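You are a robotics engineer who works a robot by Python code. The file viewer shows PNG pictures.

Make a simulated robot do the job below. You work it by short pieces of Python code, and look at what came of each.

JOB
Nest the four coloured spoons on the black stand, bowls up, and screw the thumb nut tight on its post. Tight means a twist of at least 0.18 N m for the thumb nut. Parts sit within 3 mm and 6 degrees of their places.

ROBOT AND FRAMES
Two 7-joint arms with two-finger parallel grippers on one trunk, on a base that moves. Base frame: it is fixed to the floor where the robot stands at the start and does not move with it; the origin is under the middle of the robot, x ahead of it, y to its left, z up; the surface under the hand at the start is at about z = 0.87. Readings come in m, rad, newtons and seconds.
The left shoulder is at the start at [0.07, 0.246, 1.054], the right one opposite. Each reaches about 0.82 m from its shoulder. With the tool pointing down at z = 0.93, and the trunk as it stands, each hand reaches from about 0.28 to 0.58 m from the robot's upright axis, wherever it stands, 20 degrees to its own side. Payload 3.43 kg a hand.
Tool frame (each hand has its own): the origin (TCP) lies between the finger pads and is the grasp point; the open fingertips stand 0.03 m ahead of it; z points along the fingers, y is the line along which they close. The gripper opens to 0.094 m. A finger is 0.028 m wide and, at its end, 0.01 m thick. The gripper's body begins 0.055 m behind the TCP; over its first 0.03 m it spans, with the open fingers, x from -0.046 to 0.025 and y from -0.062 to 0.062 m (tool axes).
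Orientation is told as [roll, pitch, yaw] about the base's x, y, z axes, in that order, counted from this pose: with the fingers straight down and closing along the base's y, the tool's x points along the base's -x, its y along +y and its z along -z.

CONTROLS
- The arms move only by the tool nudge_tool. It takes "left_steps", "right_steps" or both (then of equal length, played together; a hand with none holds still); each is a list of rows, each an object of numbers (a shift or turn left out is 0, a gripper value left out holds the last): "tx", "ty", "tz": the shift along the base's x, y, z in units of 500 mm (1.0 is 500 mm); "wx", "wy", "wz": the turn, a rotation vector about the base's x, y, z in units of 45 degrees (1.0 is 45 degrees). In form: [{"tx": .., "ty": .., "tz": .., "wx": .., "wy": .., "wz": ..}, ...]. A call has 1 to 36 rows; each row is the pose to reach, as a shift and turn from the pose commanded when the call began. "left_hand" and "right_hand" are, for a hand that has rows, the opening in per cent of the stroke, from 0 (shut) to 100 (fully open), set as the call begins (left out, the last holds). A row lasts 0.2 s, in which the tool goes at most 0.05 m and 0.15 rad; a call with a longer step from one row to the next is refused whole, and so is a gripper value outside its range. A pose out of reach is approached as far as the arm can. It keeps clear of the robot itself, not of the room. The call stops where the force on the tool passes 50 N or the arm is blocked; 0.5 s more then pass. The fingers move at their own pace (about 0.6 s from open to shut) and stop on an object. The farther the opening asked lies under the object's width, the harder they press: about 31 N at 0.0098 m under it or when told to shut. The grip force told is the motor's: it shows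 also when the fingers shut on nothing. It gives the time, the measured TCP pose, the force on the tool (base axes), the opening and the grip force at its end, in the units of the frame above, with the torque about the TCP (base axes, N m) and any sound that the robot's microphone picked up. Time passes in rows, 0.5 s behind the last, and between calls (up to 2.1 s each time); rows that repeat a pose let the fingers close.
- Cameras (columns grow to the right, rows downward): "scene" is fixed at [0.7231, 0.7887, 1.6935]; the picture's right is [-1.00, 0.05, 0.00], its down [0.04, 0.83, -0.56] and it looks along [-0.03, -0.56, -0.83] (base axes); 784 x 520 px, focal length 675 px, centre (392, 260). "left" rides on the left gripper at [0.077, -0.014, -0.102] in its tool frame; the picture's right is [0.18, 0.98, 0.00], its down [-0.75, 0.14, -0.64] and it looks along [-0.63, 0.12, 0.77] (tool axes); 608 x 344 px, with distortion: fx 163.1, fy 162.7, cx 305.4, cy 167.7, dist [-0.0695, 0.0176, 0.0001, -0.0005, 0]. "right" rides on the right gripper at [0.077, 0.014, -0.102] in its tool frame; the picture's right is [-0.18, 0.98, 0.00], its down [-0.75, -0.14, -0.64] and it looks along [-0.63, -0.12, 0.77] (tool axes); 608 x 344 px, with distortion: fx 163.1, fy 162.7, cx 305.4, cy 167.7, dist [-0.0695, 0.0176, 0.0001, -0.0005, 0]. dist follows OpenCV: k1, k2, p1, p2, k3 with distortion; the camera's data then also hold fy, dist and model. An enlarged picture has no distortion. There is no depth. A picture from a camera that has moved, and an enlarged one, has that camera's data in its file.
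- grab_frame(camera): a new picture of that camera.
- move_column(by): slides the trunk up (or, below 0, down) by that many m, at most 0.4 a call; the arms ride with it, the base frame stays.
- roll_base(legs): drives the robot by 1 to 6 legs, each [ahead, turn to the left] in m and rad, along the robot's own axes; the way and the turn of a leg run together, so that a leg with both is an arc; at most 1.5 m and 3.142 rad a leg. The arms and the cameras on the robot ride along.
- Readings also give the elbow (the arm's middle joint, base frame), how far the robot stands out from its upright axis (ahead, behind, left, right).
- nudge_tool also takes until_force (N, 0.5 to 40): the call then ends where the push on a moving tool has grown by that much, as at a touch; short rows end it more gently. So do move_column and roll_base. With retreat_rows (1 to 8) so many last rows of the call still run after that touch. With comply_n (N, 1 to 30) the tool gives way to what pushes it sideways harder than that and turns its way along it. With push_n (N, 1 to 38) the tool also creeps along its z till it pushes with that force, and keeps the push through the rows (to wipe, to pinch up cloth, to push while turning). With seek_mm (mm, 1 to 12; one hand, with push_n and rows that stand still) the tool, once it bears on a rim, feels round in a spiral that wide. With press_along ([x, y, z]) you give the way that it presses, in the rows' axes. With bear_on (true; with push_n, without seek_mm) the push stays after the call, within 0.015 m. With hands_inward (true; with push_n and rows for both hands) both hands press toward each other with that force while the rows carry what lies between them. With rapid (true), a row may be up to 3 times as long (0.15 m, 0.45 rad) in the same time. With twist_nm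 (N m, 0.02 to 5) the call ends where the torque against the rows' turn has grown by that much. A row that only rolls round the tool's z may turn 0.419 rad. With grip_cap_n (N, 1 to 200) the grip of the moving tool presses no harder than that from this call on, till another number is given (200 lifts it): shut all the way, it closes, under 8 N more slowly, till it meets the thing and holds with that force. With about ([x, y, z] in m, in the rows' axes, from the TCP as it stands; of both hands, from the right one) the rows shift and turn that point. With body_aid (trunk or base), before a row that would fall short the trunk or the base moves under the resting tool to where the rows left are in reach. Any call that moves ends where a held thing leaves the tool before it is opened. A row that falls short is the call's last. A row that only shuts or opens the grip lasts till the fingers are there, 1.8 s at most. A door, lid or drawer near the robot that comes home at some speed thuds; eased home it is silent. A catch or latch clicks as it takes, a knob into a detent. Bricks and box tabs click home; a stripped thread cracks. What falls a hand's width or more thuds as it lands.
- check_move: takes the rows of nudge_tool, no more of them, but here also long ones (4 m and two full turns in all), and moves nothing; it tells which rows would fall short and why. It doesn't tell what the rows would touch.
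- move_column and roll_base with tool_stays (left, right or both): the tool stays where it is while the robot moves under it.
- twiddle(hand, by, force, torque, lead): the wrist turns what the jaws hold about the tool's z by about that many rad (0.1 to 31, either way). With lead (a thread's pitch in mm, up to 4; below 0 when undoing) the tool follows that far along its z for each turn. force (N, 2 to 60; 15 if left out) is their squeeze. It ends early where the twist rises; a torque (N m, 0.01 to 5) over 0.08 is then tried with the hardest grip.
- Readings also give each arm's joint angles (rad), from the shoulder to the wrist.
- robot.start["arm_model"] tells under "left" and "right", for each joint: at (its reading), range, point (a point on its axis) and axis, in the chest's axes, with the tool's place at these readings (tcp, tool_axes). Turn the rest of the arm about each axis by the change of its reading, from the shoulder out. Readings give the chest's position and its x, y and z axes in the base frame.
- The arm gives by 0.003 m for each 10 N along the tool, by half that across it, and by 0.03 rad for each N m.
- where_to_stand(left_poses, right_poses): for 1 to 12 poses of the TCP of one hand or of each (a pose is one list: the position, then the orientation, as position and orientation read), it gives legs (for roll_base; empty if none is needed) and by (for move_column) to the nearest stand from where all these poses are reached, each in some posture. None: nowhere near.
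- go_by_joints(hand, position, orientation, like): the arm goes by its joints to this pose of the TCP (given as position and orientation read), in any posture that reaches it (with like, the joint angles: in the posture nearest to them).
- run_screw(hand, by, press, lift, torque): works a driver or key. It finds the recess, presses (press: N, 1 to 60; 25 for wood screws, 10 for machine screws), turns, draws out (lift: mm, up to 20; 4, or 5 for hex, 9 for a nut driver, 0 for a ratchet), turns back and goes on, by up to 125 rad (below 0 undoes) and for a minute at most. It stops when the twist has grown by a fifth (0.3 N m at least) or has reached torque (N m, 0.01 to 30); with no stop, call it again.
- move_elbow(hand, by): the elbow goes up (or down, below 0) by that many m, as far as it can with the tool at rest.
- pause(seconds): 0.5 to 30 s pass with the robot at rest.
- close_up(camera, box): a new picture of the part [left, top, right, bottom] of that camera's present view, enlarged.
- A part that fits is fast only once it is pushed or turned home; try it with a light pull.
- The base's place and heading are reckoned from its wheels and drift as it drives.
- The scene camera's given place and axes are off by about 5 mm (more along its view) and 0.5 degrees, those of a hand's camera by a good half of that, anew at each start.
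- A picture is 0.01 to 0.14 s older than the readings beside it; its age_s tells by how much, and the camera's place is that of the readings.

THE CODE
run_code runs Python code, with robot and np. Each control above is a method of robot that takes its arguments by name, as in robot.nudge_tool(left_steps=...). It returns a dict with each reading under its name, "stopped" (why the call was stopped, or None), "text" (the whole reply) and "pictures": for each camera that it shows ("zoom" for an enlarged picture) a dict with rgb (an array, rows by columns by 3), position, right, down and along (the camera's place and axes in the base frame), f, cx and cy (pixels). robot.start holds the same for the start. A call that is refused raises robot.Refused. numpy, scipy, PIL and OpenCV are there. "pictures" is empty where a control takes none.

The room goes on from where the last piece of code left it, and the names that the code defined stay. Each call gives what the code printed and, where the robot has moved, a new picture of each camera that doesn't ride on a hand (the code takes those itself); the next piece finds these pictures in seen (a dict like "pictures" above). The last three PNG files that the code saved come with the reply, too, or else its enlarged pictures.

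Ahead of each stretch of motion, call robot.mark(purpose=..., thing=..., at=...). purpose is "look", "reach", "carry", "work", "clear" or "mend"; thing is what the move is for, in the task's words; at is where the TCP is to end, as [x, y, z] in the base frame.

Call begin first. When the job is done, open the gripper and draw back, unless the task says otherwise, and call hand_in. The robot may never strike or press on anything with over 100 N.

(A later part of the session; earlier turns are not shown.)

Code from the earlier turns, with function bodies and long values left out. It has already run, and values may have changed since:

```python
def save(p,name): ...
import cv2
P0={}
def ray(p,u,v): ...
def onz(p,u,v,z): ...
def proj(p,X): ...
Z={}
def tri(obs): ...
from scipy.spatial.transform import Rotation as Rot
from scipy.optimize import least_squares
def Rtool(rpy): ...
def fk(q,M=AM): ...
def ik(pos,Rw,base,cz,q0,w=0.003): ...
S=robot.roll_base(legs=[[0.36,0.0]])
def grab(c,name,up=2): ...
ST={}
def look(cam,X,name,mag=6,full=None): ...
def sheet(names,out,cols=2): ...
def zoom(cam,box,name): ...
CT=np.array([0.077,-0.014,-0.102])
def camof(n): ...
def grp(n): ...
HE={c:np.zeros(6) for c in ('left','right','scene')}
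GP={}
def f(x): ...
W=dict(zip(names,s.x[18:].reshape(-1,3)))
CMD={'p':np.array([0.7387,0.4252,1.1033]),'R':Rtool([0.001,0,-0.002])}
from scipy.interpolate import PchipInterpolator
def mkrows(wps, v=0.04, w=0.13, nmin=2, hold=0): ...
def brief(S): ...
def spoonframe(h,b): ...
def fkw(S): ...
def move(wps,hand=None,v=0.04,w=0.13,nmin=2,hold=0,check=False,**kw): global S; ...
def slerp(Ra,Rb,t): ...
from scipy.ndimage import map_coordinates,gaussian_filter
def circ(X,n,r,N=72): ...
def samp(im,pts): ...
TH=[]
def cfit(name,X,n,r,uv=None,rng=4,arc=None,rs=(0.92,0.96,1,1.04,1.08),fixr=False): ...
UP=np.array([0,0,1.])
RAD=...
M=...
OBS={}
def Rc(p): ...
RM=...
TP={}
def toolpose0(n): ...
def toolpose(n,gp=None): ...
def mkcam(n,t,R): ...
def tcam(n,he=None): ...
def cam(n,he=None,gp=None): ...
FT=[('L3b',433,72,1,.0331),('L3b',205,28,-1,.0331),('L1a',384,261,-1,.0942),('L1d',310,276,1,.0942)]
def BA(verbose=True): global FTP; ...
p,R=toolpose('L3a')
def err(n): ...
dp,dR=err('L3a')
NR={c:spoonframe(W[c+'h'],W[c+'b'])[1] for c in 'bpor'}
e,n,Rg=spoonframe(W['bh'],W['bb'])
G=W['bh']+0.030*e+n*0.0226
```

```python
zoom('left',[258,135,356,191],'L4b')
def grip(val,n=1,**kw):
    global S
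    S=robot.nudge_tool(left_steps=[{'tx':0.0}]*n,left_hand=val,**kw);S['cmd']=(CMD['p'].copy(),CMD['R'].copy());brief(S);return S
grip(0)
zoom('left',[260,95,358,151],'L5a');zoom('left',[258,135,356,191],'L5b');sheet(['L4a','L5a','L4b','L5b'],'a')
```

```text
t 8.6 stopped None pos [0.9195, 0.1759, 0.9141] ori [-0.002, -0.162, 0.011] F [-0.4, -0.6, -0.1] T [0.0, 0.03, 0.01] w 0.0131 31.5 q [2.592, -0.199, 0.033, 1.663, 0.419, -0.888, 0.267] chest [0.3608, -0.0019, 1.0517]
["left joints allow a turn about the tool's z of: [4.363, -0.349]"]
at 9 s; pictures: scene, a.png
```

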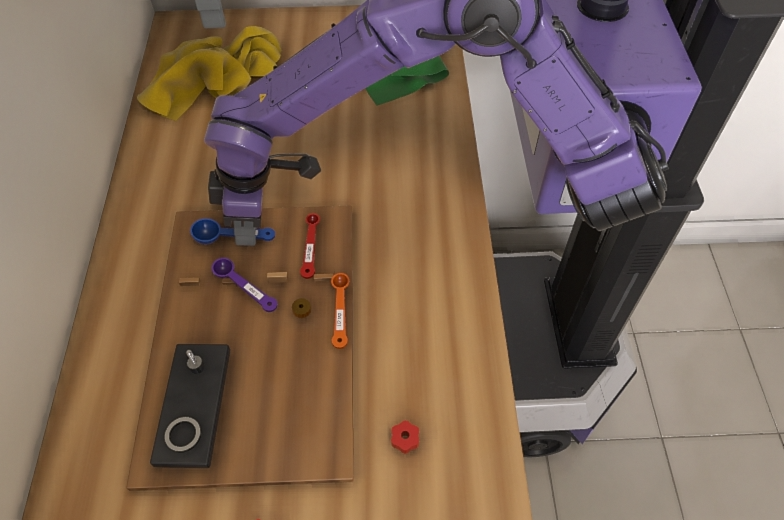

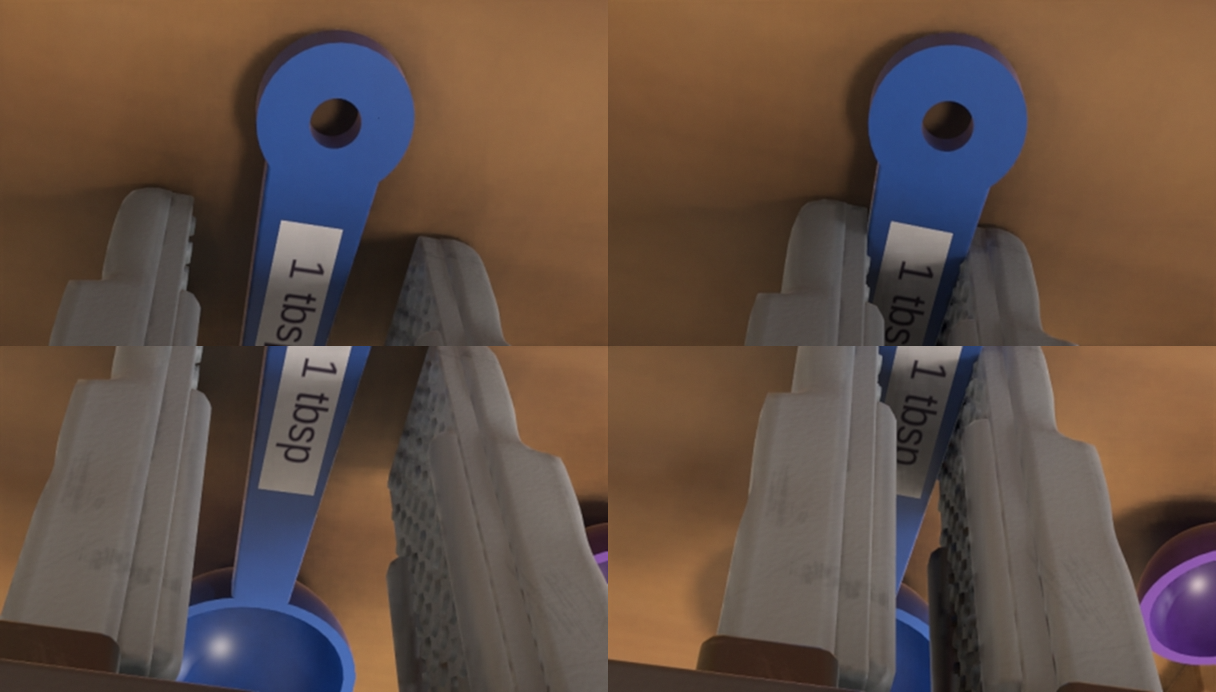

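```python
TH.clear()
OBS['bb','L4b']=cfit('L4b',W['bb'],NR['b'],.0193,rng=6,arc=lambda P,a:(P[:,0]>195)&(P[:,1]<335),fixr=True)
BA(False)
p,R=toolpose('L4a');HT=R.T@(W['bh']-p);BT=R.T@(W['bb']-p);print(HT,BT)
d=W['ring']-W['collar'];YAW=np.arctan2(d[1],d[0]);Rp=Rtool([0,0,YAW]);print(np.degrees(YAW))
fin=W['collar']+[0,0,.005]-Rp@HT
hov=W['top']+[-0.015,0,.005+.014]-Rp@HT
robot.mark(purpose='carry',thing='blue spoon',at=fin.tolist())
p0=CMD['p'].copy();Ra=CMD['R'].copy()
move([(p0+[-0.003,0.002,0.04],Ra),(np.array([0.93,0.29,1.025]),slerp(Ra,Rp,.55)),(hov+[-0.008,-0.015,0.022],slerp(Ra,Rp,.97)),(hov,Rp)],v=0.035,w=0.13)
grab('left','L6');zoom('left',[260,85,358,141],'L6a');zoom('right',[490,20,607,90],'R6');zoom('scene',[130,325,290,485],'s6');sheet(['L6a','R6','s6'],'a')
```

```text
cost 15.699858859037327 149 he [ 0.0016 -0.0031 -0.0033  0.0003  0.0047 -0.003 ] sd [0.001  0.0003 0.0014 0.0025 0.0016 0.0021] ft [0.0124 0.0006 0.0294]
[]
[ 0.0302 -0.0001  0.022 ] [-0.0599  0.0005  0.0217]
86.07408877608076
t 12.3 stopped None pos [0.9572, 0.4265, 0.9844] ori [0.002, -0.003, 1.502] F [0.3, 0.9, -0.2] T [-0.01, 0.03, 0.0] w 0.0131 30.8 q [2.337, 0.098, -0.452, 1.065, 0.723, -1.56, 1.504] chest [0.3609, -0.0018, 1.0517]
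["left joints allow a turn about the tool's z of: [5.236, -1.571]"]
cmd [0.957  0.4254 0.9846] [0.     0.     1.5023] fk [0.9561 0.4255 0.9838] 16
at 12 s; pictures: scene, L6.png, a.png
```

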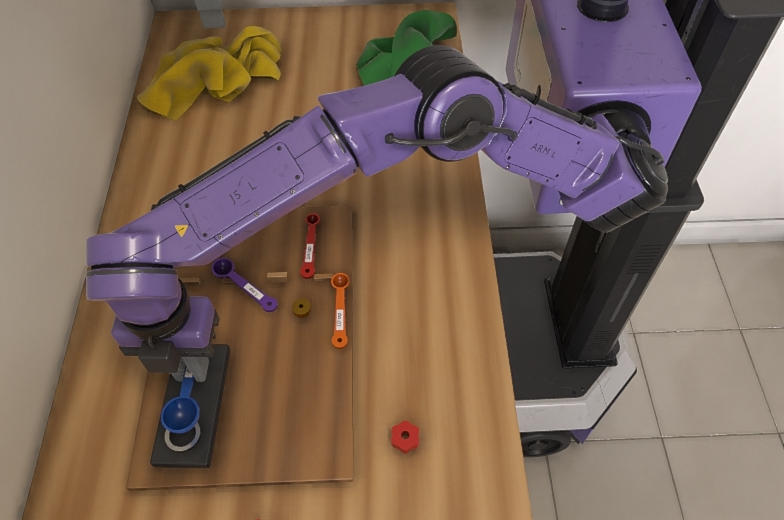

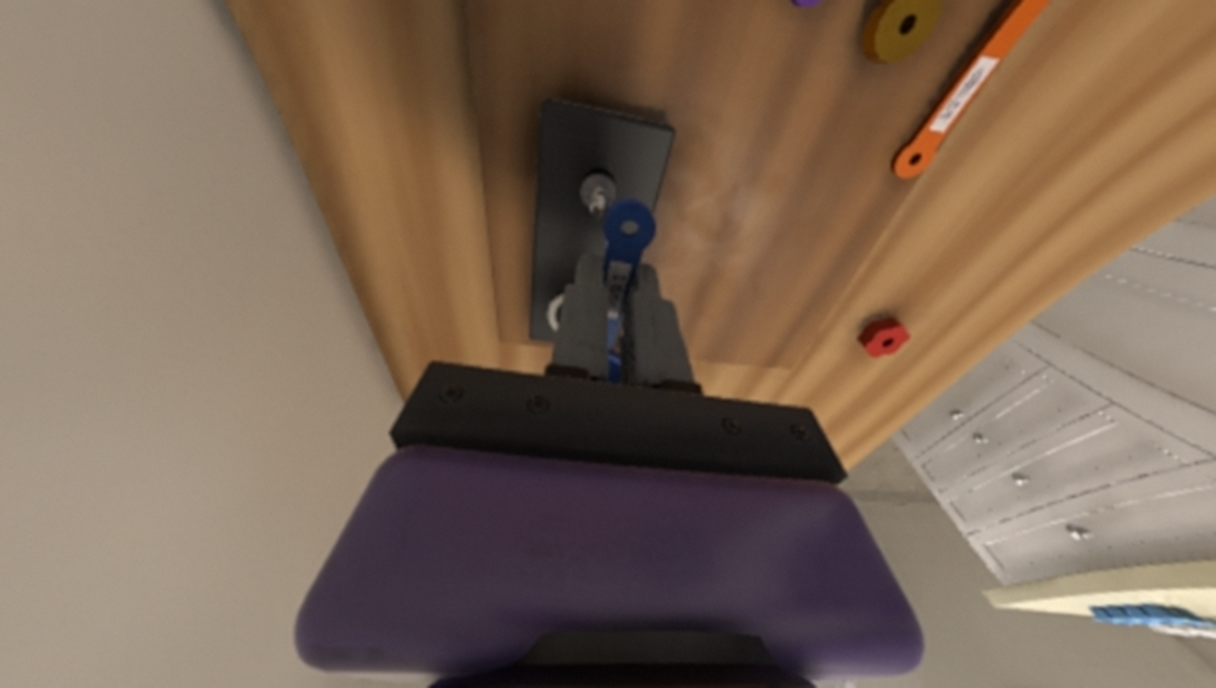

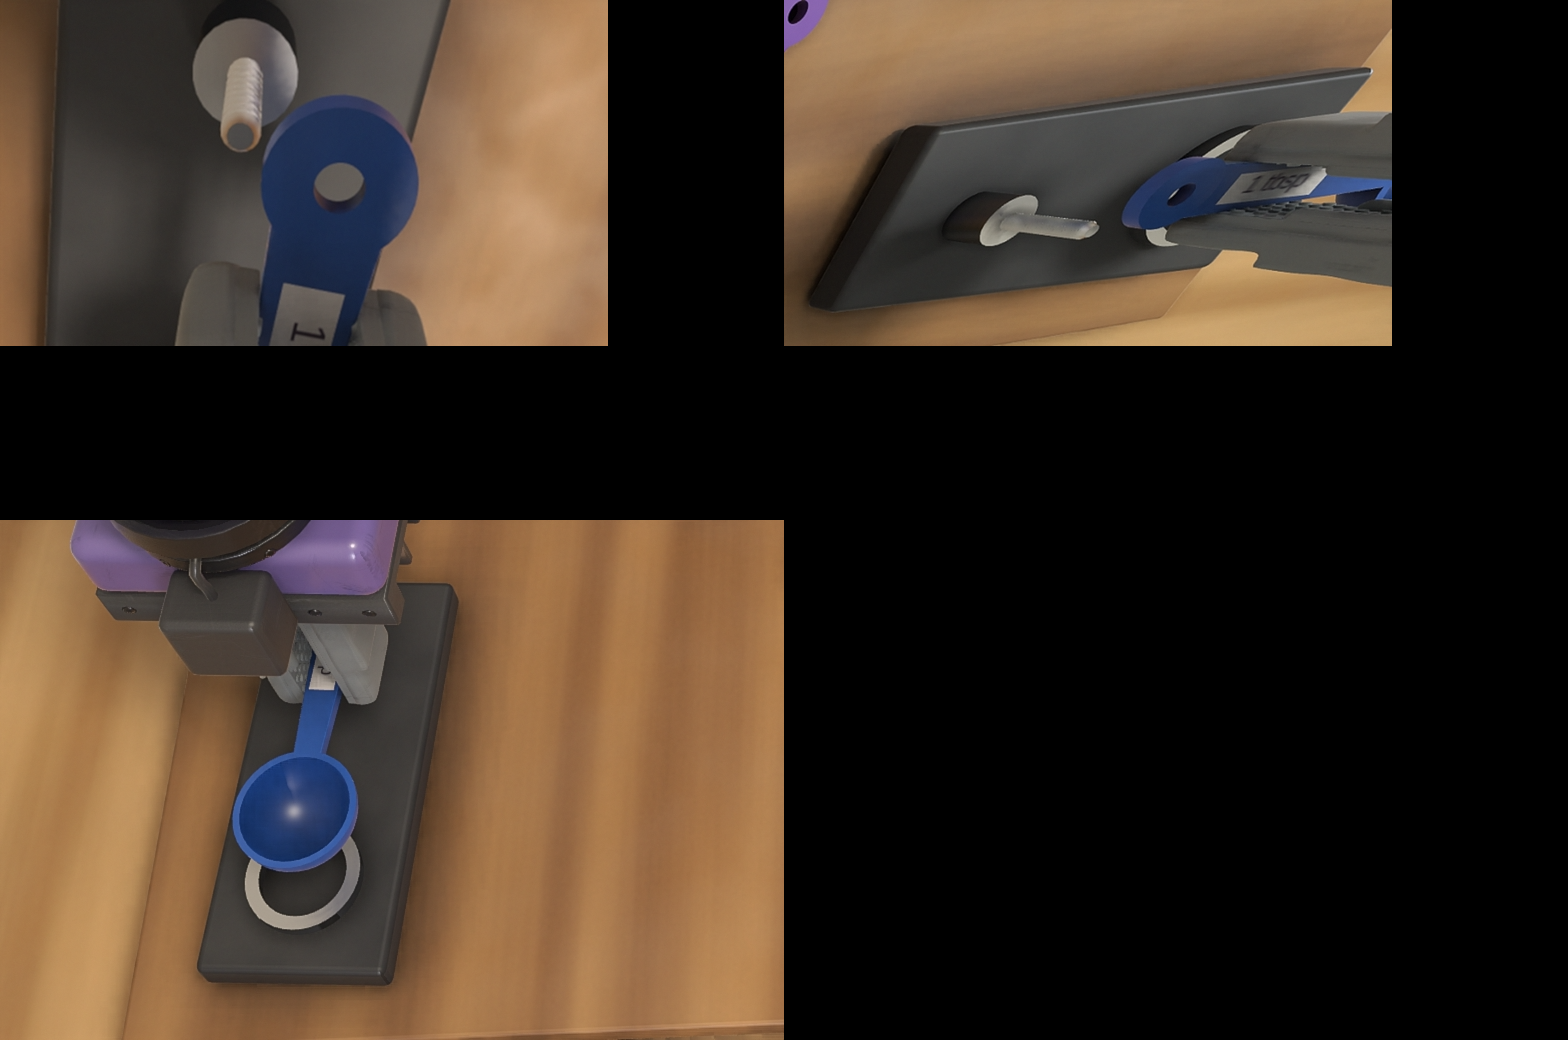

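```python
TH.clear()
look('left',W['oh'],'L6b');look('left',W['nut'],'L6c');look('left',W['ring'],'L6d')
OBS['top','L6a']=cfit('L6a',W['top'],UP,.002,(240,137));OBS['collar','L6a']=cfit('L6a',W['collar'],UP,.009,(245,72))
OBS['oh','L6b']=cfit('L6b',W['oh'],NR['o'],.0034,rng=12);OBS['nut','L6c']=cfit('L6c',W['nut'],UP,.00325,rng=12)
print([ (k,np.round(np.array(OBS[k][:2])-proj(cam(k[1]),W[k[0]])[0],1)) for k in OBS if k[1].startswith('L6')])
BA()
p,R=toolpose('L6a');Hh=p+R@HT
a=cfit('L6a',Hh,UP,.0034,rng=8);b=cfit('R6',Hh,UP,.0034,(397,195));c=cfit('s6',p+R@BT,UP,.0193,(295,291))
X,res=tri([(cam('L6a'),*a[:2]),(cam('R6'),*b[:2])]);print('hole',X,res,'tool',R.T@(X-p))
def onsphere(pc,uv,H,L=.09):
    o,d=ray(pc,*uv);bb=d@(o-H);t=-bb-np.sqrt(bb*bb-((o-H)@(o-H)-L*L));return o+t*d
B=onsphere(cam('s6'),c[:2],X);print('bowl',B,R.T@(B-p),onz(cam('s6'),*c[:2],X[2]))
print('top in tool',R.T@(W['top']-p),'err',err('L6a')[0],Rot.from_matrix(err('L6a')[1]).as_rotvec())
sheet(TH,'a',cols=4)
```

```text
[(('top', 'L6a'), array([14.3, 15.5])), (('collar', 'L6a'), array([12. , 12.2])), (('oh', 'L6b'), array([ 2.5, 12.4])), (('nut', 'L6c'), array([ 5.4, 13.9]))]
cost 25.84485987039515 163 he [ 0.0035 -0.0035 -0.004  -0.0023  0.0058 -0.0013] sd [0.0006 0.0003 0.0013 0.0017 0.0015 0.0017] ft [0.0135 0.0008 0.0296]
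[]
L1 [ 0.0005  0.     -0.0002 -0.0004  0.0003 -0.    ]
L2 [-0.0008  0.0001  0.     -0.0005  0.0003  0.0007]
L3 [ 0.0001  0.0001  0.0003  0.0008 -0.0007  0.0004]
L4 [-0.0001  0.      0.0001  0.0001  0.     -0.0007]
L6 [ 0.0003 -0.0001 -0.0001  0.0001  0.0003 -0.    ]
bb [0.9806 0.1768 0.9028]
bh [0.8919 0.1752 0.8878]
collar [0.9681 0.3952 0.9156]
nut [0.8379 0.3086 0.8967]
ob [0.7844 0.2689 0.8937]
oh [0.7861 0.3587 0.8873]
pb [0.9508 0.2389 0.8967]
ph [0.8831 0.2973 0.8874]
rb [0.8256 0.155  0.8912]
rh [0.832  0.2447 0.8866]
ring [0.9742 0.485  0.906 ]
top [0.9681 0.3952 0.9451]
hole [0.9546 0.3937 0.9636] [0.0002 0.0002] tool [ 0.0319 -0.      0.0203]
bowl [0.9619 0.4834 0.9645] [-0.0581 -0.001   0.0195] [0.9622 0.483  0.9636]
top in tool [ 0.0295 -0.0134  0.0387] err [-0.0001  0.0001 -0.0007] [ 0.0022  0.0025 -0.0008]
at 12 s; pictures: a.png
```

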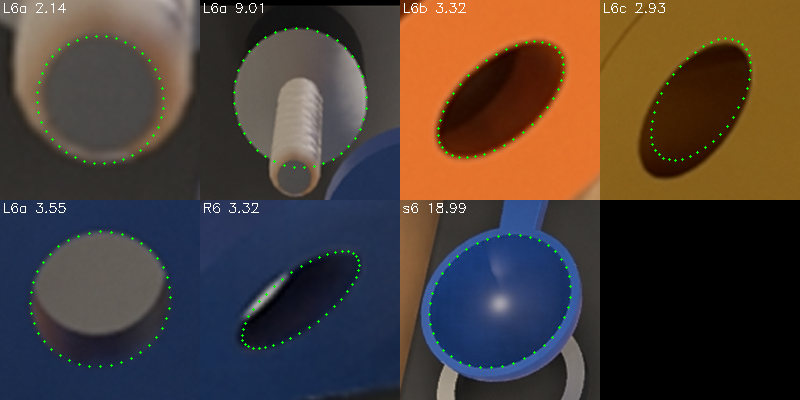

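```python
TH.clear()
OBS['nut','L6c']=cfit('L6c',W['nut'],UP,.00325,rng=8);OBS['top','L6a']=cfit('L6a',W['top'],UP,.002,(240,137),fixr=True)
BA()
p,R=toolpose('L4a');HT=R.T@(W['bh']-p);BT=R.T@(W['bb']-p);print('pre',HT,BT)
p,R=toolpose('L6a');a=cfit('L6a',p+R@HT,UP,.0034,rng=8,fixr=True)
ab=cfit('L6a',p+R@HT,UP,.0105,rng=8,arc=lambda P,a:(a<40)|(a>150));a4=cfit('L4a',W['bh'],NR['b'],.0105,rng=4,arc=lambda P,a:(a<40)|(a>150));print(a,ab,a4,OBS['bh','L4a'])
X,res=tri([(cam('L6a'),*a[:2]),(cam('R6'),*b[:2])]);print('hole',X,res,'tool',R.T@(X-p))
B=onsphere(cam('s6'),c[:2],X);print('bowl',B,R.T@(B-p))
print('top in tool',R.T@(W['top']-p),'err',err('L6a')[0],Rot.from_matrix(err('L6a')[1]).as_rotvec())
sheet(TH,'a',cols=5)
```

```text
cost 18.088430503079717 163 he [ 0.0032 -0.0033 -0.0042  0.0004  0.0056 -0.0028] sd [0.0006 0.0003 0.0013 0.0017 0.0015 0.0017] ft [0.0135 0.0008 0.0296]
[]
L1 [ 0.0005  0.     -0.0002 -0.0002  0.0001  0.0001]
L2 [-0.0007  0.0002  0.     -0.0004  0.0002  0.0009]
L3 [ 0.0001  0.0001  0.0002  0.0006 -0.0003  0.    ]
L4 [-0.0002 -0.0001  0.      0.0001  0.     -0.0007]
L6 [ 0.0003 -0.0002  0.      0.      0.0001  0.0001]
bb [0.9806 0.1768 0.9025]
bh [0.8918 0.1752 0.8877]
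collar [0.968  0.3953 0.9149]
nut [0.8378 0.3087 0.8965]
ob [0.7842 0.2686 0.8937]
oh [0.7859 0.3584 0.8869]
pb [0.9508 0.2389 0.8963]
ph [0.8829 0.2972 0.8872]
rb [0.8255 0.1549 0.8914]
rh [0.8318 0.2446 0.8867]
ring [0.9741 0.4851 0.9051]
top [0.968  0.3953 0.9444]
pre [ 0.0318 -0.0003  0.0211] [-0.0582  0.0004  0.0208]
(np.float64(339.3326138338276), np.float64(187.85289103706796), np.float64(0.0034000065708049234)) (np.float64(339.64739018883563), np.float64(188.65123296479726), np.float64(0.010531710977573874)) (np.float64(336.12425485340765), np.float64(123.1136932983223), np.float64(0.010421762159904396)) (np.float64(335.5862277907733), np.float64(124.03982456013681), np.float64(0.0033739401233067513))
hole [0.9546 0.3938 0.9629] [0.0003 0.0003] tool [0.0317 0.     0.0211]
bowl [0.9619 0.4835 0.9637] [-0.0582 -0.0011  0.0204]
top in tool [ 0.0294 -0.0134  0.0395] err [-0.0002  0.0001 -0.0006] [ 0.002   0.0023 -0.0007]
at 12 s; pictures: a.png
```

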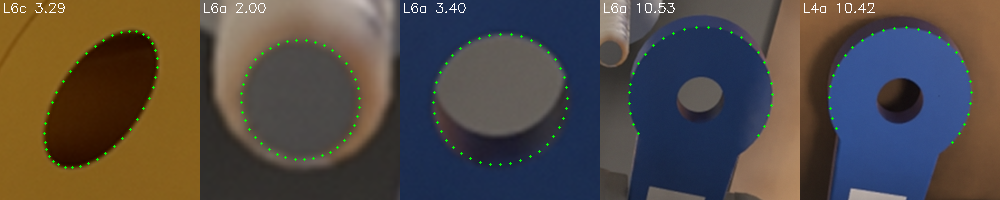

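```python
HT=R.T@(X-p);BT=R.T@(B-p)
def aim(n,Hgoal,level=True):
    # commanded pose that brings the held hole to Hgoal and the bowl toward the ring
    p,R=toolpose(n);d=R@(BT-HT);dd=W['ring']-W['collar']
    dy=np.arctan2(dd[1],dd[0])-np.arctan2(d[1],d[0]);Q=Rot.from_euler('z',dy).as_matrix()
    if level:
        ax=np.cross(UP,d);ax/=np.linalg.norm(ax);Q=Q@Rot.from_rotvec(ax*np.arcsin(d[2]/np.linalg.norm(d))*0.7).as_matrix()
    cp,cR=ST[n]['cmd'];return cp+(Hgoal-Q@R@HT-p),Q@cR
tp,tR=aim('L6a',W['top']+[0,0,.007]);print(tp-CMD['p'])
move([(tp+[-.003,0,.006],tR),(tp,tR)],v=0.008)
def lineup(g):
    TH.clear();n=g+'a';zoom('left',[260,85,358,141],n);p,R=toolpose(n)
    h=cfit(n,p+R@HT,UP,.0034,rng=6,fixr=True);hc=np.array(h[:2])
    cl=cfit(n,W['collar'],UP,.009,rng=10,fixr=True,arc=lambda P,a:np.linalg.norm(P-hc+[0,12],axis=1)>90)
    Hh=onz(cam(n),*h[:2],(p+R@HT)[2]);C=onz(cam(n),*cl[:2],W['collar'][2]);print('hole',Hh,'post',C,'post-hole',C-Hh,'hole in tool',R.T@(Hh-p))
    zoom('right',[505,35,607,92],'R'+g[1:]);sheet([n,'R'+g[1:]]+TH,'a');return C-Hh
dl=lineup('L7')
```

```text
[ 0.0131  0.0016 -0.0117]
t 13.7 stopped None pos [0.9693, 0.4284, 0.9735] ori [0.004, 0.003, 1.52] F [0.4, -0.1, -0.3] T [-0.01, 0.0, -0.03] w 0.0131 30.9 q [2.271, 0.122, -0.44, 0.979, 0.737, -1.583, 1.543] chest [0.3608, -0.0018, 1.0516]
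["left joints allow a turn about the tool's z of: [5.061, -1.571]"]
cmd [0.9701 0.427  0.9729] [0.0001 0.0065 1.5159] fk [0.9689 0.4277 0.9723] 5
hole [0.9672 0.3962 0.9517] post [0.9678 0.3956 0.9149] post-hole [ 0.0005 -0.0006 -0.0368] hole in tool [0.0315 0.0003 0.0211]
at 14 s; pictures: scene, a.png
```

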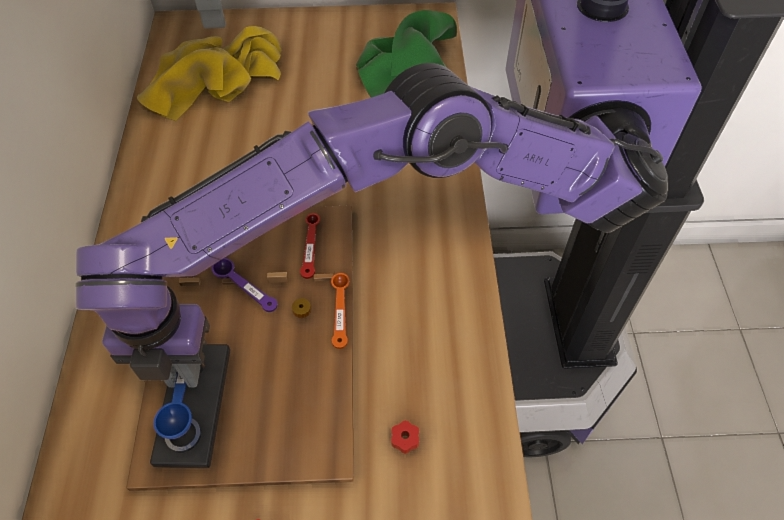

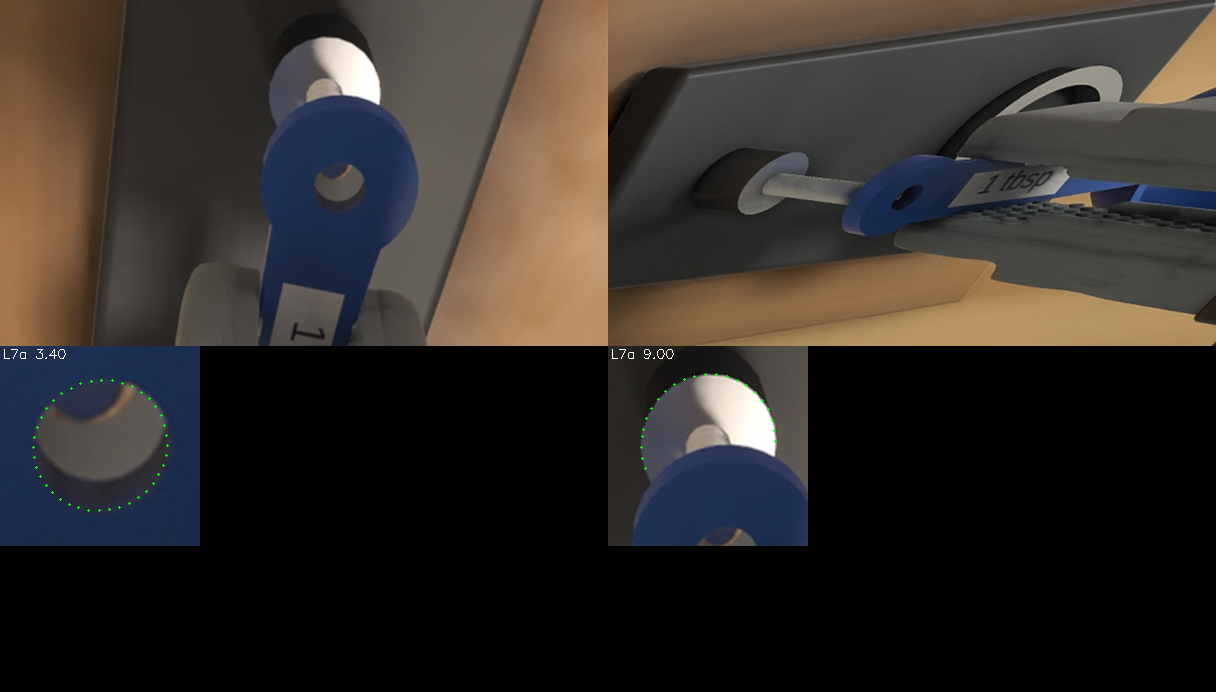

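```python
p0=CMD['p'].copy();Ra=CMD['R'].copy()
move([(p0+[dl[0],dl[1],-.002],Ra),(p0+[dl[0],dl[1],-.008],Ra),(p0+[dl[0],dl[1],dl[2]+.0048],Ra)],v=0.004,until_force=4)
zoom('left',[260,85,358,141],'L8a');zoom('right',[495,35,597,92],'R8');zoom('scene',[130,370,260,470],'s8');sheet(['L8a','R8','s8'],'a')
p,R=toolpose('L8a');print(p+R@HT-W['collar'])
```

```text
t 16.2 stopped None pos [0.969, 0.4258, 0.9407] ori [0.004, 0.003, 1.519] F [-1.4, -0.3, 1.9] T [0.04, 0.05, -0.03] w 0.0131 31.1 q [2.232, 0.119, -0.435, 1.012, 0.721, -1.496, 1.499] chest [0.3606, -0.0017, 1.0517]
["left joints allow a turn about the tool's z of: [5.061, -1.571]"]
cmd [0.9706 0.4264 0.9409] [0.0001 0.0065 1.5159] fk [0.9705 0.4269 0.9408] 11
[ 0.0009 -0.0006  0.005 ]
at 16 s; pictures: scene, a.png
```

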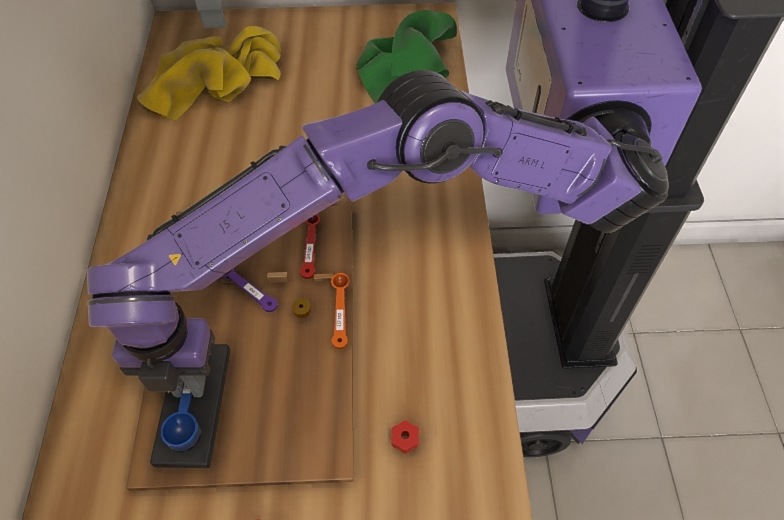

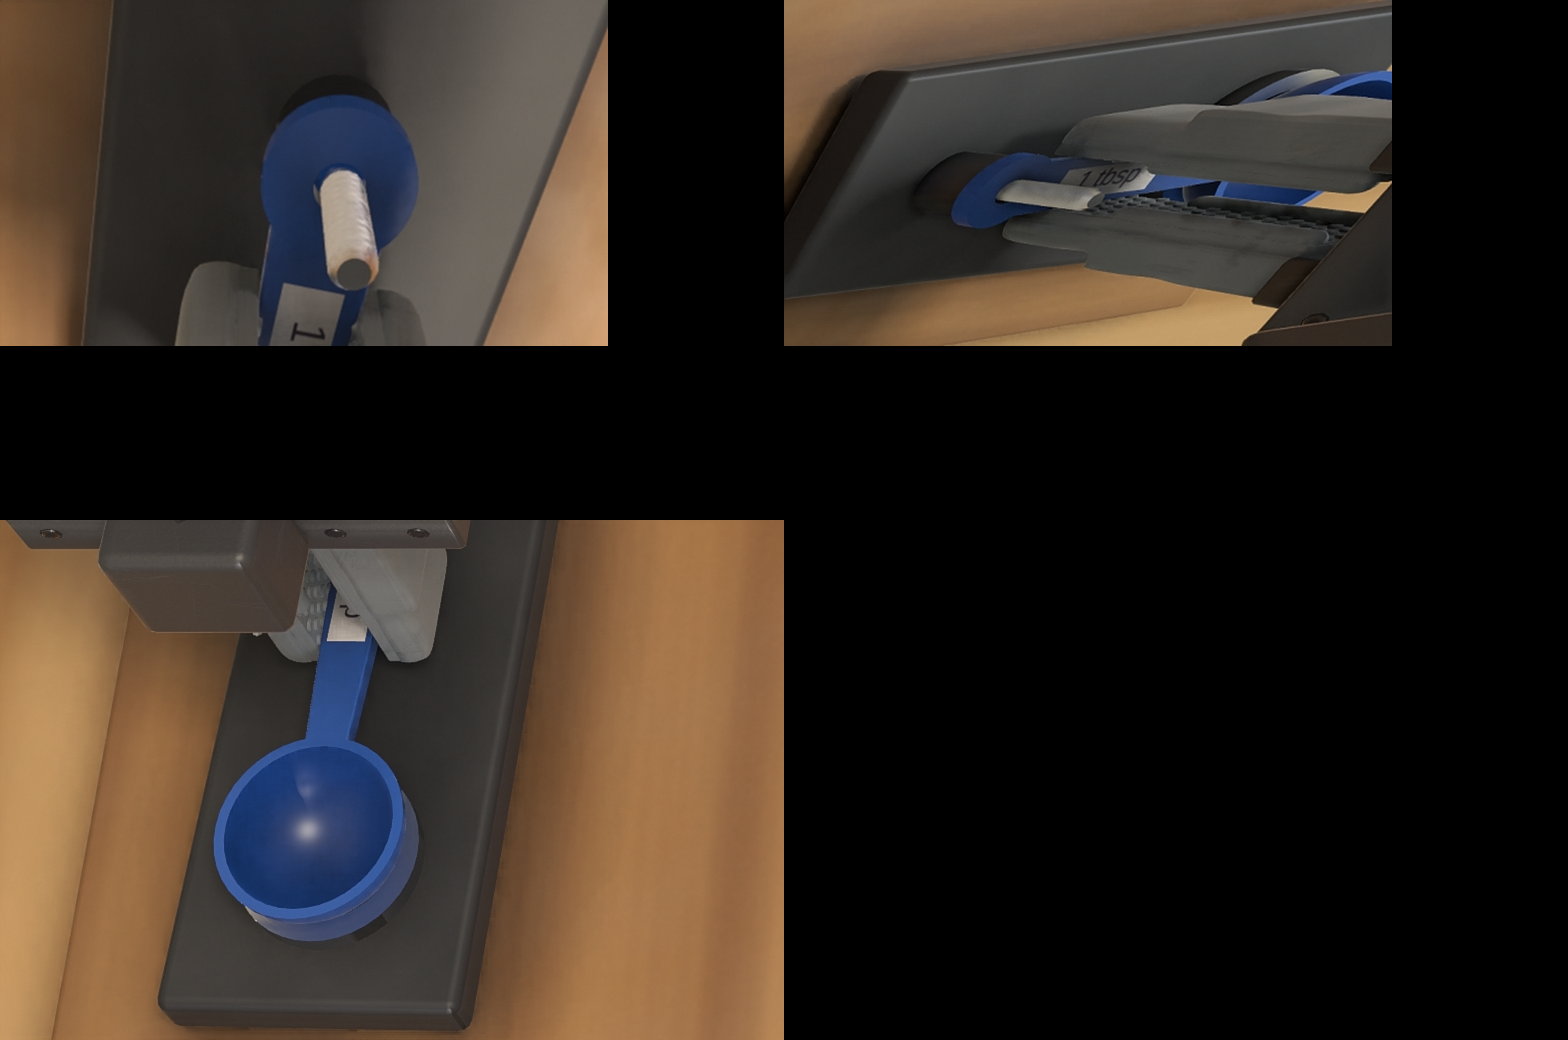

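```python
TH.clear();OBS['top','L8a']=cfit('L8a',W['top'],UP,.002,(353,273),fixr=True);print(OBS['top','L8a'],proj(cam('L8a'),W['top']))
BA(False)
NR={c:spoonframe(W[c+'h'],W[c+'b'])[1] for c in 'bpor'}
e,n,Rg=spoonframe(W['ph'],W['pb']);y=Rg[:,1]
print(tri([(cam('s_purple'),568,179),(cam('L2c'),332,48)]),tri([(cam('s_purple'),440,208),(cam('L2c'),360,120)]))
for uv,z in [((439,181),.897),((568,177),.897),((571,203),.897),((439,208),.897),((147,243),.886),((235,241),.886),((150,219),.886)]:
    X=onz(cam('s_purple'),*uv,z);print(X,'along',round((X-W['ph'])@e,4),'across',round((X-W['ph'])@y,4))
for c in 'bpor':
    d=W[c+'b']-W[c+'h'];print(c,W[c+'h'],np.degrees(np.arctan2(d[1],d[0])),np.degrees(np.arcsin(d[2]/np.linalg.norm(d))))
print('board corner',tri([(cam('L1d'),304,201),(cam('s_stand'),*proj(Z['s_stand'],onz(P0['scene'],352.5,479,.88))[0])]))
# handle thickness from the lower rim of the hole
p,R=toolpose('L6a');lo_=cfit('L6a',p+R@(HT+[0,0,.005]),UP,.0034,rng=3,fixr=True,arc=lambda P,a:(a>25)&(a<155));print(lo_,proj(cam('L6a'),[p+R@(HT+[0,0,t]) for t in (0,.004,.005,.006)]))
```

```text
(np.float64(354.25544868808703), np.float64(274.887114737023), np.float64(0.0019999988140498503)) [[354.4842 274.9592]]
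cost 18.089241822992335 171 he [ 0.0032 -0.0033 -0.0042  0.0004  0.0056 -0.0028] sd [0.0005 0.0003 0.0013 0.0016 0.0015 0.0017] ft [0.0135 0.0008 0.0296]
[]
(array([0.8593, 0.2522, 0.8956]), array([0.0001, 0.0001])) (array([0.8864, 0.2591, 0.8962]), array([0.0004, 0.0004]))
[0.8871 0.2521 0.897 ] along 0.0334 across -0.0315
[0.8591 0.2525 0.897 ] along 0.0121 across -0.0495
[0.8582 0.2592 0.897 ] along 0.007 across -0.0449
[0.8867 0.2591 0.897 ] along 0.0286 across -0.0264
[0.952  0.2578 0.886 ] along 0.0775 across 0.0152
[0.9329 0.2583 0.886 ] along 0.0628 across 0.003
[0.952  0.2516 0.886 ] along 0.0815 across 0.0104
b [0.8918 0.1752 0.8877] 1.0779380851093232 9.485857410472056
p [0.8829 0.2972 0.8872] -40.70066412986465 5.845507601166334
o [0.7859 0.3584 0.8869] -91.06497691712673 4.2939926280005976
r [0.8318 0.2446 0.8867] -94.03604430143224 3.0007806246526507
board corner (array([0.7715, 0.5409, 0.878 ]), array([0.0002, 0.0002]))
(np.float64(338.86256238902786), np.float64(177.58900521086588), np.float64(0.0034000002778772275)) [[337.5605 186.4955]
 [336.209  175.1248]
 [335.8808 172.3634]
 [335.5563 169.6334]]
at 16 s; pictures: none, as the robot has not moved
```

```python
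def onx(p,u,v,x):
    o,d=ray(p,u,v);return o+d*(x-o[0])/d[0]
for uv in [(205,28),(140,26),(113,112),(78,115),(205,128)]:print(uv,onx(tcam('L3b'),*uv,.0135))
for uv in [(433,72),(490,90),(520,180),(560,193)]:print(uv,onx(tcam('L3b'),*uv,.0135))
def overlay(name,curves,box,k=6):
    x0,y0,x1,y1=box;im=cv2.resize(Z[name]['rgb'][y0:y1,x0:x1],None,fx=k,fy=k,interpolation=cv2.INTER_CUBIC)
    for C,col in curves:
        for q in proj(cam(name),C):cv2.circle(im,(int((q[0]-x0)*k),int((q[1]-y0)*k)),1,col,-1)
    return im
a=overlay('s_red',[(circ(W['rh']-NR['r']*t,NR['r'],.0105),c) for t,c in [(0,(0,255,0)),(.004,(0,0,255)),(.005,(255,255,255))]],(285,385,400,490))
b=overlay('s_purple',[(circ(W['nut']-UP*t,UP,.013),c) for t,c in [(0,(0,255,0)),(.012,(0,0,255)),(.015,(255,255,255))]],(590,340,735,490),4)
sheet([a,b],'a')
```

```text
(205, 28) [ 0.0135 -0.0175  0.0305]
(140, 26) [ 0.0135 -0.0267  0.0275]
(113, 112) [ 0.0135 -0.0273  0.003 ]
(78, 115) [ 0.0135 -0.0313  0.001 ]
(205, 128) [ 0.0135 -0.0156  0.0028]
(433, 72) [0.0135 0.0174 0.0294]
(490, 90) [0.0135 0.026  0.0268]
(520, 180) [0.0135 0.0263 0.0028]
(560, 193) [0.0135 0.0315 0.0012]
at 16 s; pictures: a.png
```

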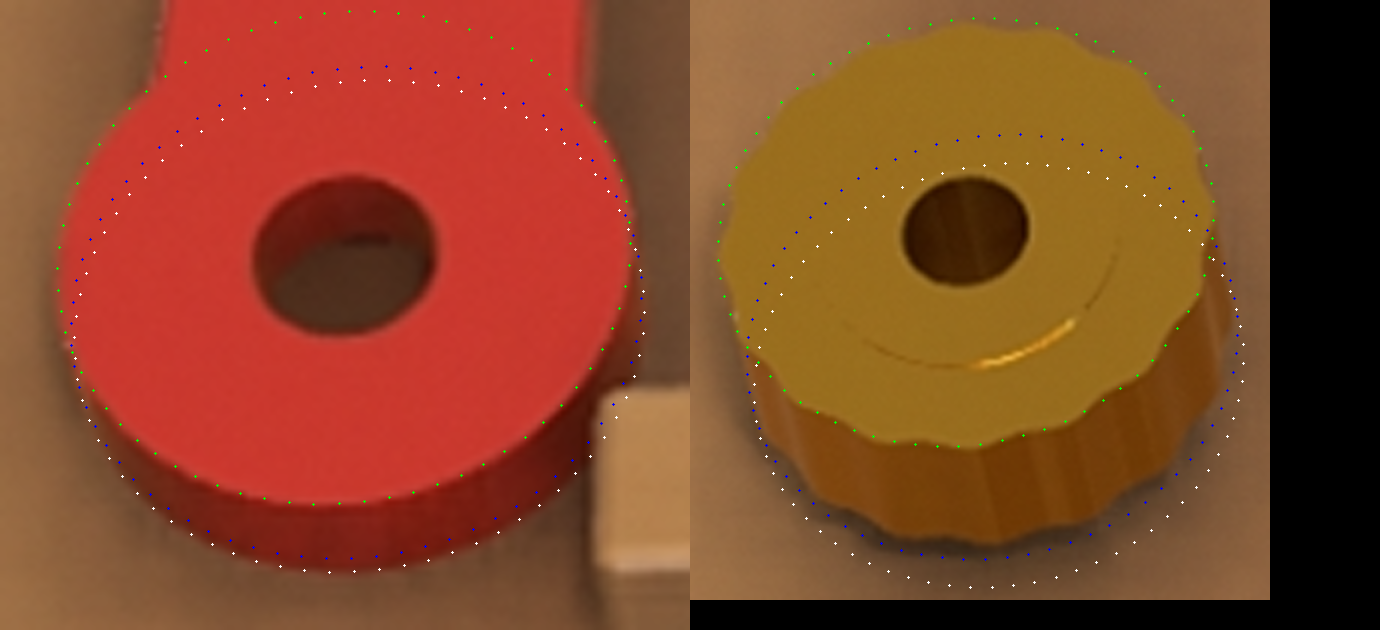

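```python
def goto_spoon(c,zt,along=0.031,dp=np.array([-.0006,.0002,0]),zup=1.0):
    global G,Rg
    e,n,Rg=spoonframe(W[c+'h'],W[c+'b']);G=W[c+'h']+along*e+n*zt-dp
    p0=CMD['p'].copy();Ra=CMD['R'].copy()
    rv=Rot.from_matrix(Rg@Ra.T).as_rotvec()
    if rv[2]>0: rv=rv*(1-2*np.pi/np.linalg.norm(rv))
    mid=(p0+G)/2;mid[2]=zup+.01
    return [(p0+[0,0,.02],0*rv),(np.array([p0[0]-.006,p0[1]-.004,zup-.005]),.1*rv),(mid,.5*rv),(G+.045*n,.97*rv),(G+.02*n,rv),(G+.006*n,rv),(G,rv)]
def mkrows(wps,v=0.04,w=0.13,nmin=2,hold=0):
    Pp=[np.zeros(6)]
    for p,R in wps:
        R=np.array(R);rv=R if R.shape==(3,) else Rot.from_matrix(R@CMD['R'].T).as_rotvec()
        Pp.append(np.r_[np.array(p)-CMD['p'],rv])
    Pp=np.array(Pp);d=np.diff(Pp,axis=0)
    L=np.maximum(np.maximum(np.linalg.norm(d[:,:3],axis=1)/v,np.linalg.norm(d[:,3:],axis=1)/w),1e-3);s=np.r_[0,np.cumsum(L)]
    F=PchipInterpolator(s,Pp);ss=np.linspace(0,s[-1],1500);Q=F(ss);d=np.diff(Q,axis=0)
    dl_=np.linalg.norm(d[:,:3],axis=1);a=np.cumsum(dl_)-dl_/2;b=dl_.sum()-a
    vv=np.minimum(v,np.minimum(.006+.9*a,.003+.6*b))   # ease in and out
    c=np.r_[0,np.cumsum(np.maximum(dl_/vv,np.linalg.norm(d[:,3:],axis=1)/w)+1e-9)]
    n=max(nmin,int(np.ceil(c[-1])));Q=F(np.interp(np.arange(1,n+1)/n*c[-1],c,ss));Q[-1]=Pp[-1]
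    Q=list(Q)+[Q[-1]]*hold
    return [dict(tx=q[0]/.5,ty=q[1]/.5,tz=q[2]/.5,wx=q[3]/(np.pi/4),wy=q[4]/(np.pi/4),wz=q[5]/(np.pi/4)) for q in np.array(Q).tolist()],Pp[-1]
wp=goto_spoon('p',0.0238);move(wp,check=True)
robot.mark(purpose='clear',thing='blue spoon',at=(CMD['p']+[0,0,.05]).tolist())
grip(26)
robot.mark(purpose='reach',thing='purple spoon',at=G.tolist())
move(wp)
def atgrasp(c,g):
    TH.clear();zoom('left',[260,95,358,151],g+'a');zoom('left',[258,135,356,191],g+'b')
    OBS[c+'h',g+'a']=cfit(g+'a',W[c+'h'],NR[c],.0034,rng=10);print(OBS[c+'h',g+'a'],proj(cam(g+'a'),W[c+'h']))
    BA(False);p,R=toolpose(g+'a');print('hole, bowl in tool',R.T@(W[c+'h']-p),R.T@(W[c+'b']-p))
    zoom('scene',[130,335,290,460],'s'+g[1:]);sheet([g+'a',g+'b','s'+g[1:]],'a')
atgrasp('p','L9')
```

```text
23 every row is in reach
t 16.8 stopped None pos [0.9709, 0.4267, 0.9412] ori [0.004, 0.01, 1.52] F [-0.6, 0.8, -1.1] T [0.02, -0.01, 0.02] w 0.0243 0.1 q [2.231, 0.122, -0.433, 1.012, 0.723, -1.497, 1.497] chest [0.3609, -0.0017, 1.0516]
["left joints allow a turn about the tool's z of: [5.061, -1.571]"]
t 21.8 stopped None pos [0.9065, 0.2782, 0.9132] ori [0.002, -0.101, -0.708] F [0.3, 0.8, 0.5] T [-0.04, 0.02, 0.02] w 0.0243 0.1 q [2.592, 0.178, 0.012, 1.67, 0.145, -0.988, -0.456] chest [0.3609, -0.0018, 1.0515]
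["left joints allow a turn about the tool's z of: [3.316, -2.793]"]
cmd [0.9051 0.2785 0.914 ] [-0.     -0.102  -0.7104] fk [0.9055 0.279  0.9137] 23
(np.float64(330.55570395373894), np.float64(120.55501109285943), np.float64(0.003401573029158365)) [[330.6488 116.8156]]
cost 18.376852744605777 179 he [ 0.0033 -0.0033 -0.0043  0.0001  0.0054 -0.0026] sd [0.0004 0.0003 0.0012 0.0016 0.0013 0.0017] ft [0.0135 0.0008 0.0296]
[]
hole, bowl in tool [ 0.0314 -0.0008  0.0231] [-0.0585 -0.0012  0.023 ]
at 22 s; pictures: scene, a.png
```

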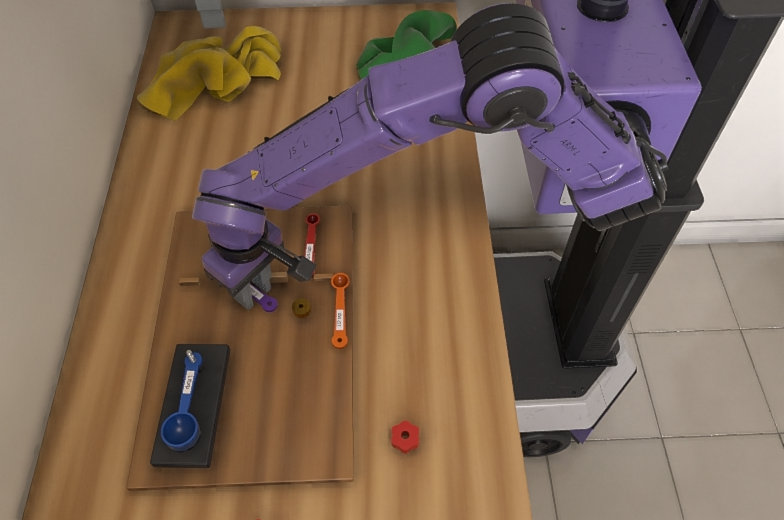

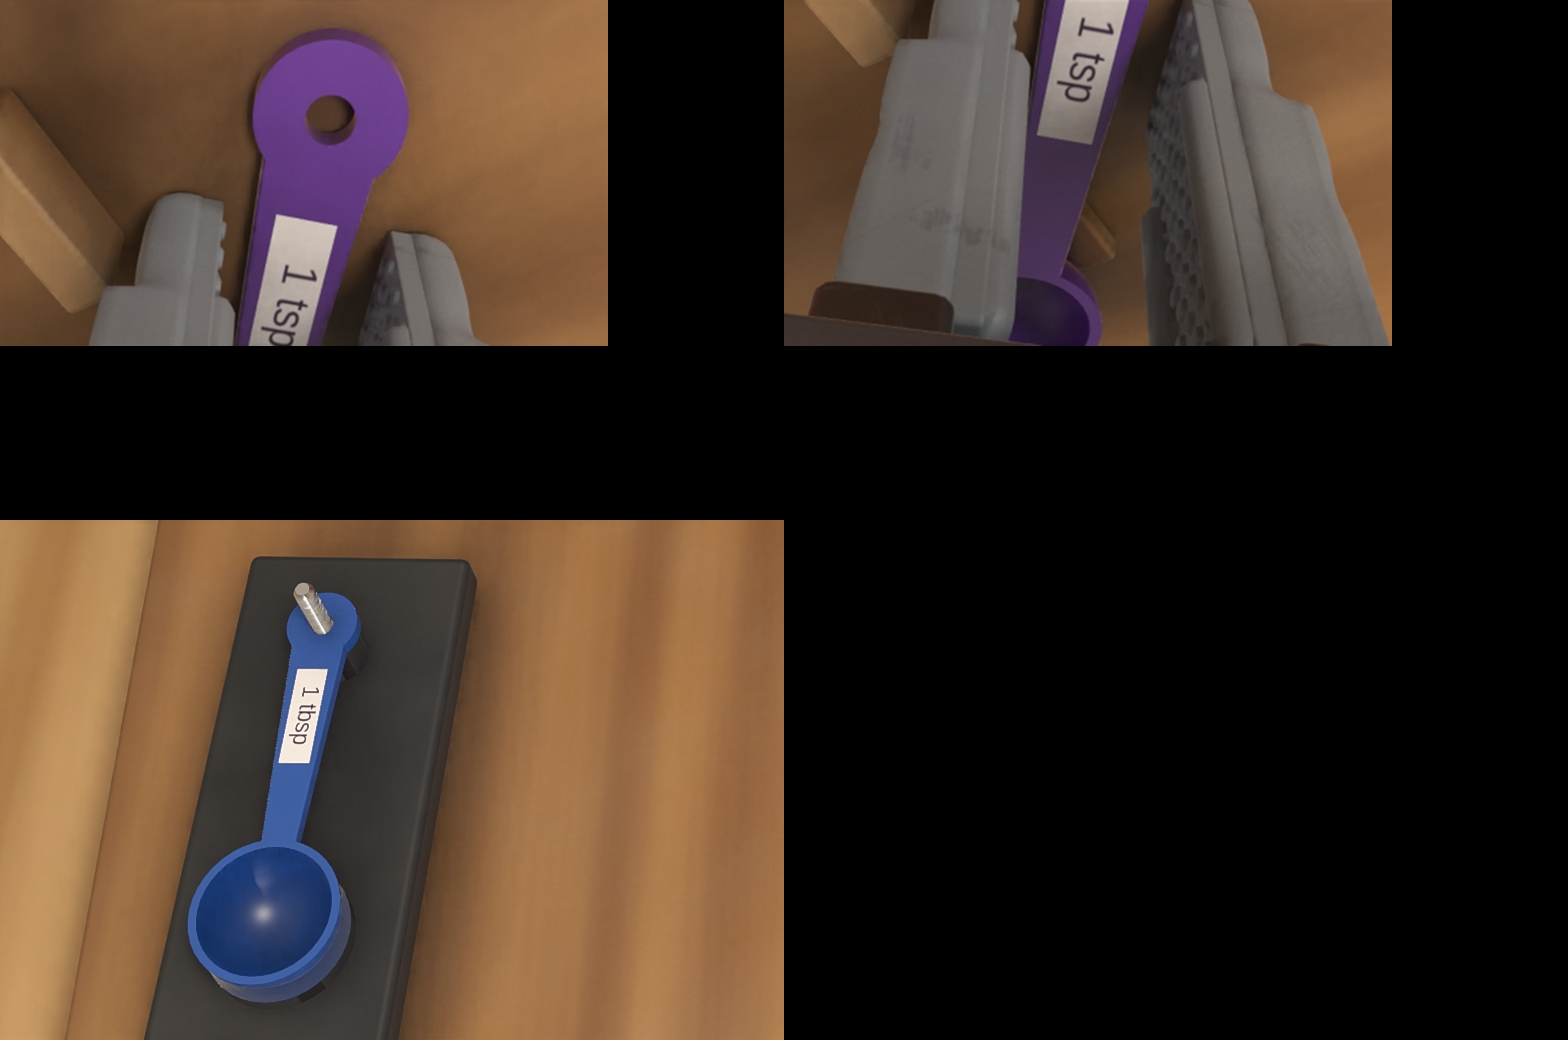

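```python
def take(c,g0,g):
    global HT,BT
    p,R=toolpose(g0+'a');HT=R.T@(W[c+'h']-p);BT=R.T@(W[c+'b']-p)
    grip(0);zoom('left',[260,95,358,151],g+'a');p,R=toolpose(g+'a')
    h=cfit(g+'a',p+R@(HT*[1,0,1]),NR[c],.0034,rng=8);o,d=ray(tcam(g+'a'),*h[:2]);HT=o+d*(HT[2]-o[2])/d[2];BT[1]=0;print('HT',HT,h)
    assert 0.010<S['left_width']<0.016
def carry(c,k,name):
    dp=np.array([-.0005,.0004,-.0004]);Rp=Rtool([-.002,0,YAW])
    hov=W['top']+[0,0,.005+.004]-Rp@HT-dp;fin=W['collar']+[0,0,.005*k]-Rp@HT
    robot.mark(purpose='carry',thing=name,at=fin.tolist())
    p0=CMD['p'].copy();rv=Rot.from_matrix(Rp@CMD['R'].T).as_rotvec()
    if rv[2]<0: rv=rv*(1-2*np.pi/np.linalg.norm(rv))
    mid=(p0+hov)/2;mid[2]=1.005
    move([(p0+.015*NR[c],0*rv),(p0+.045*NR[c],.05*rv),(mid,.55*rv),(hov+[-.008,-.008,.025],.98*rv),(hov+[0,0,.008],rv),(hov,rv)],w=0.14)
def lineup(g,c):
    global HT,BT
    TH.clear();n=g+'a';rn='R'+g[1:];sn='s'+g[1:];zoom('left',[260,85,358,141],n);zoom('right',[505,35,607,92],rn);zoom('scene',[120,365,250,451],sn);p,R=toolpose(n)
    h=cfit(n,p+R@HT,UP,.0034,rng=6,fixr=True);hc=np.array(h[:2])
    hr=cfit(rn,p+R@HT,UP,.0034,rng=6);b=cfit(sn,p+R@BT,UP,RAD[c+'b'],rng=12,fixr=True)
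    X,res=tri([(cam(n),*h[:2]),(cam(rn),*hr[:2])]);print('stereo hole',X,res,R.T@(X-p))
    Hh=onz(cam(n),*h[:2],(p+R@HT)[2]);B=onsphere(cam(sn),b[:2],Hh);print('hole',Hh,'bowl',B,'top-hole',W['top']-Hh,'ring-bowl',W['ring']-B)
    HT=R.T@(Hh-p);BT=R.T@(B-p)
    return n,rn,sn,Hh
take('p','L9','L10');carry('p',2,'purple spoon')
n,rn,sn,Hh=lineup('L11','p')
def ov(n,k):
    return overlay(n,[(circ(W['top'],UP,.002),(0,255,0)),(circ(W['collar']+[0,0,.005*k],UP,.0105),(0,255,0)),(circ(W['collar'],UP,.0105),(255,255,0)),(circ(W['collar']+[0,0,.005*k],UP,.003),(255,0,0))],(245,10,430,225),3)
sheet([n,rn,sn,ov(n,1)],'a');sheet(TH,'b',cols=4)
```

```text
t 22.3 stopped None pos [0.9067, 0.2783, 0.9129] ori [0.002, -0.099, -0.708] F [-0.2, 0.6, -1.0] T [0.01, -0.01, 0.03] w 0.0136 30.6 q [2.59, 0.178, 0.012, 1.669, 0.145, -0.988, -0.456] chest [0.3609, -0.0018, 1.0515]
["left joints allow a turn about the tool's z of: [3.316, -2.793]"]
HT [0.0307 0.0003 0.0231] (np.float64(337.26319299481185), np.float64(127.42275625050027), np.float64(0.0034047633194011218))
t 27.0 stopped None pos [0.9696, 0.4271, 0.9778] ori [-0.002, 0.0, 1.505] F [0.0, 0.1, 0.7] T [0.0, 0.0, 0.01] w 0.0136 31.4 q [2.274, 0.112, -0.449, 0.976, 0.749, -1.588, 1.529] chest [0.3609, -0.0017, 1.0515]
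["left joints allow a turn about the tool's z of: [5.061, -1.571]"]
cmd [0.9709 0.4254 0.9771] [-0.002  -0.      1.5023] fk [0.9702 0.4258 0.9768] 21
stereo hole [0.9687 0.3944 0.9554] [0.0003 0.0003] [ 0.0314 -0.0003  0.0218]
hole [0.9683 0.3951 0.9541] bowl [0.9759 0.4848 0.9554] top-hole [-0.0002  0.0001 -0.0095] ring-bowl [-0.0017  0.0002 -0.0501]
at 27 s; pictures: scene, a.png, b.png
```

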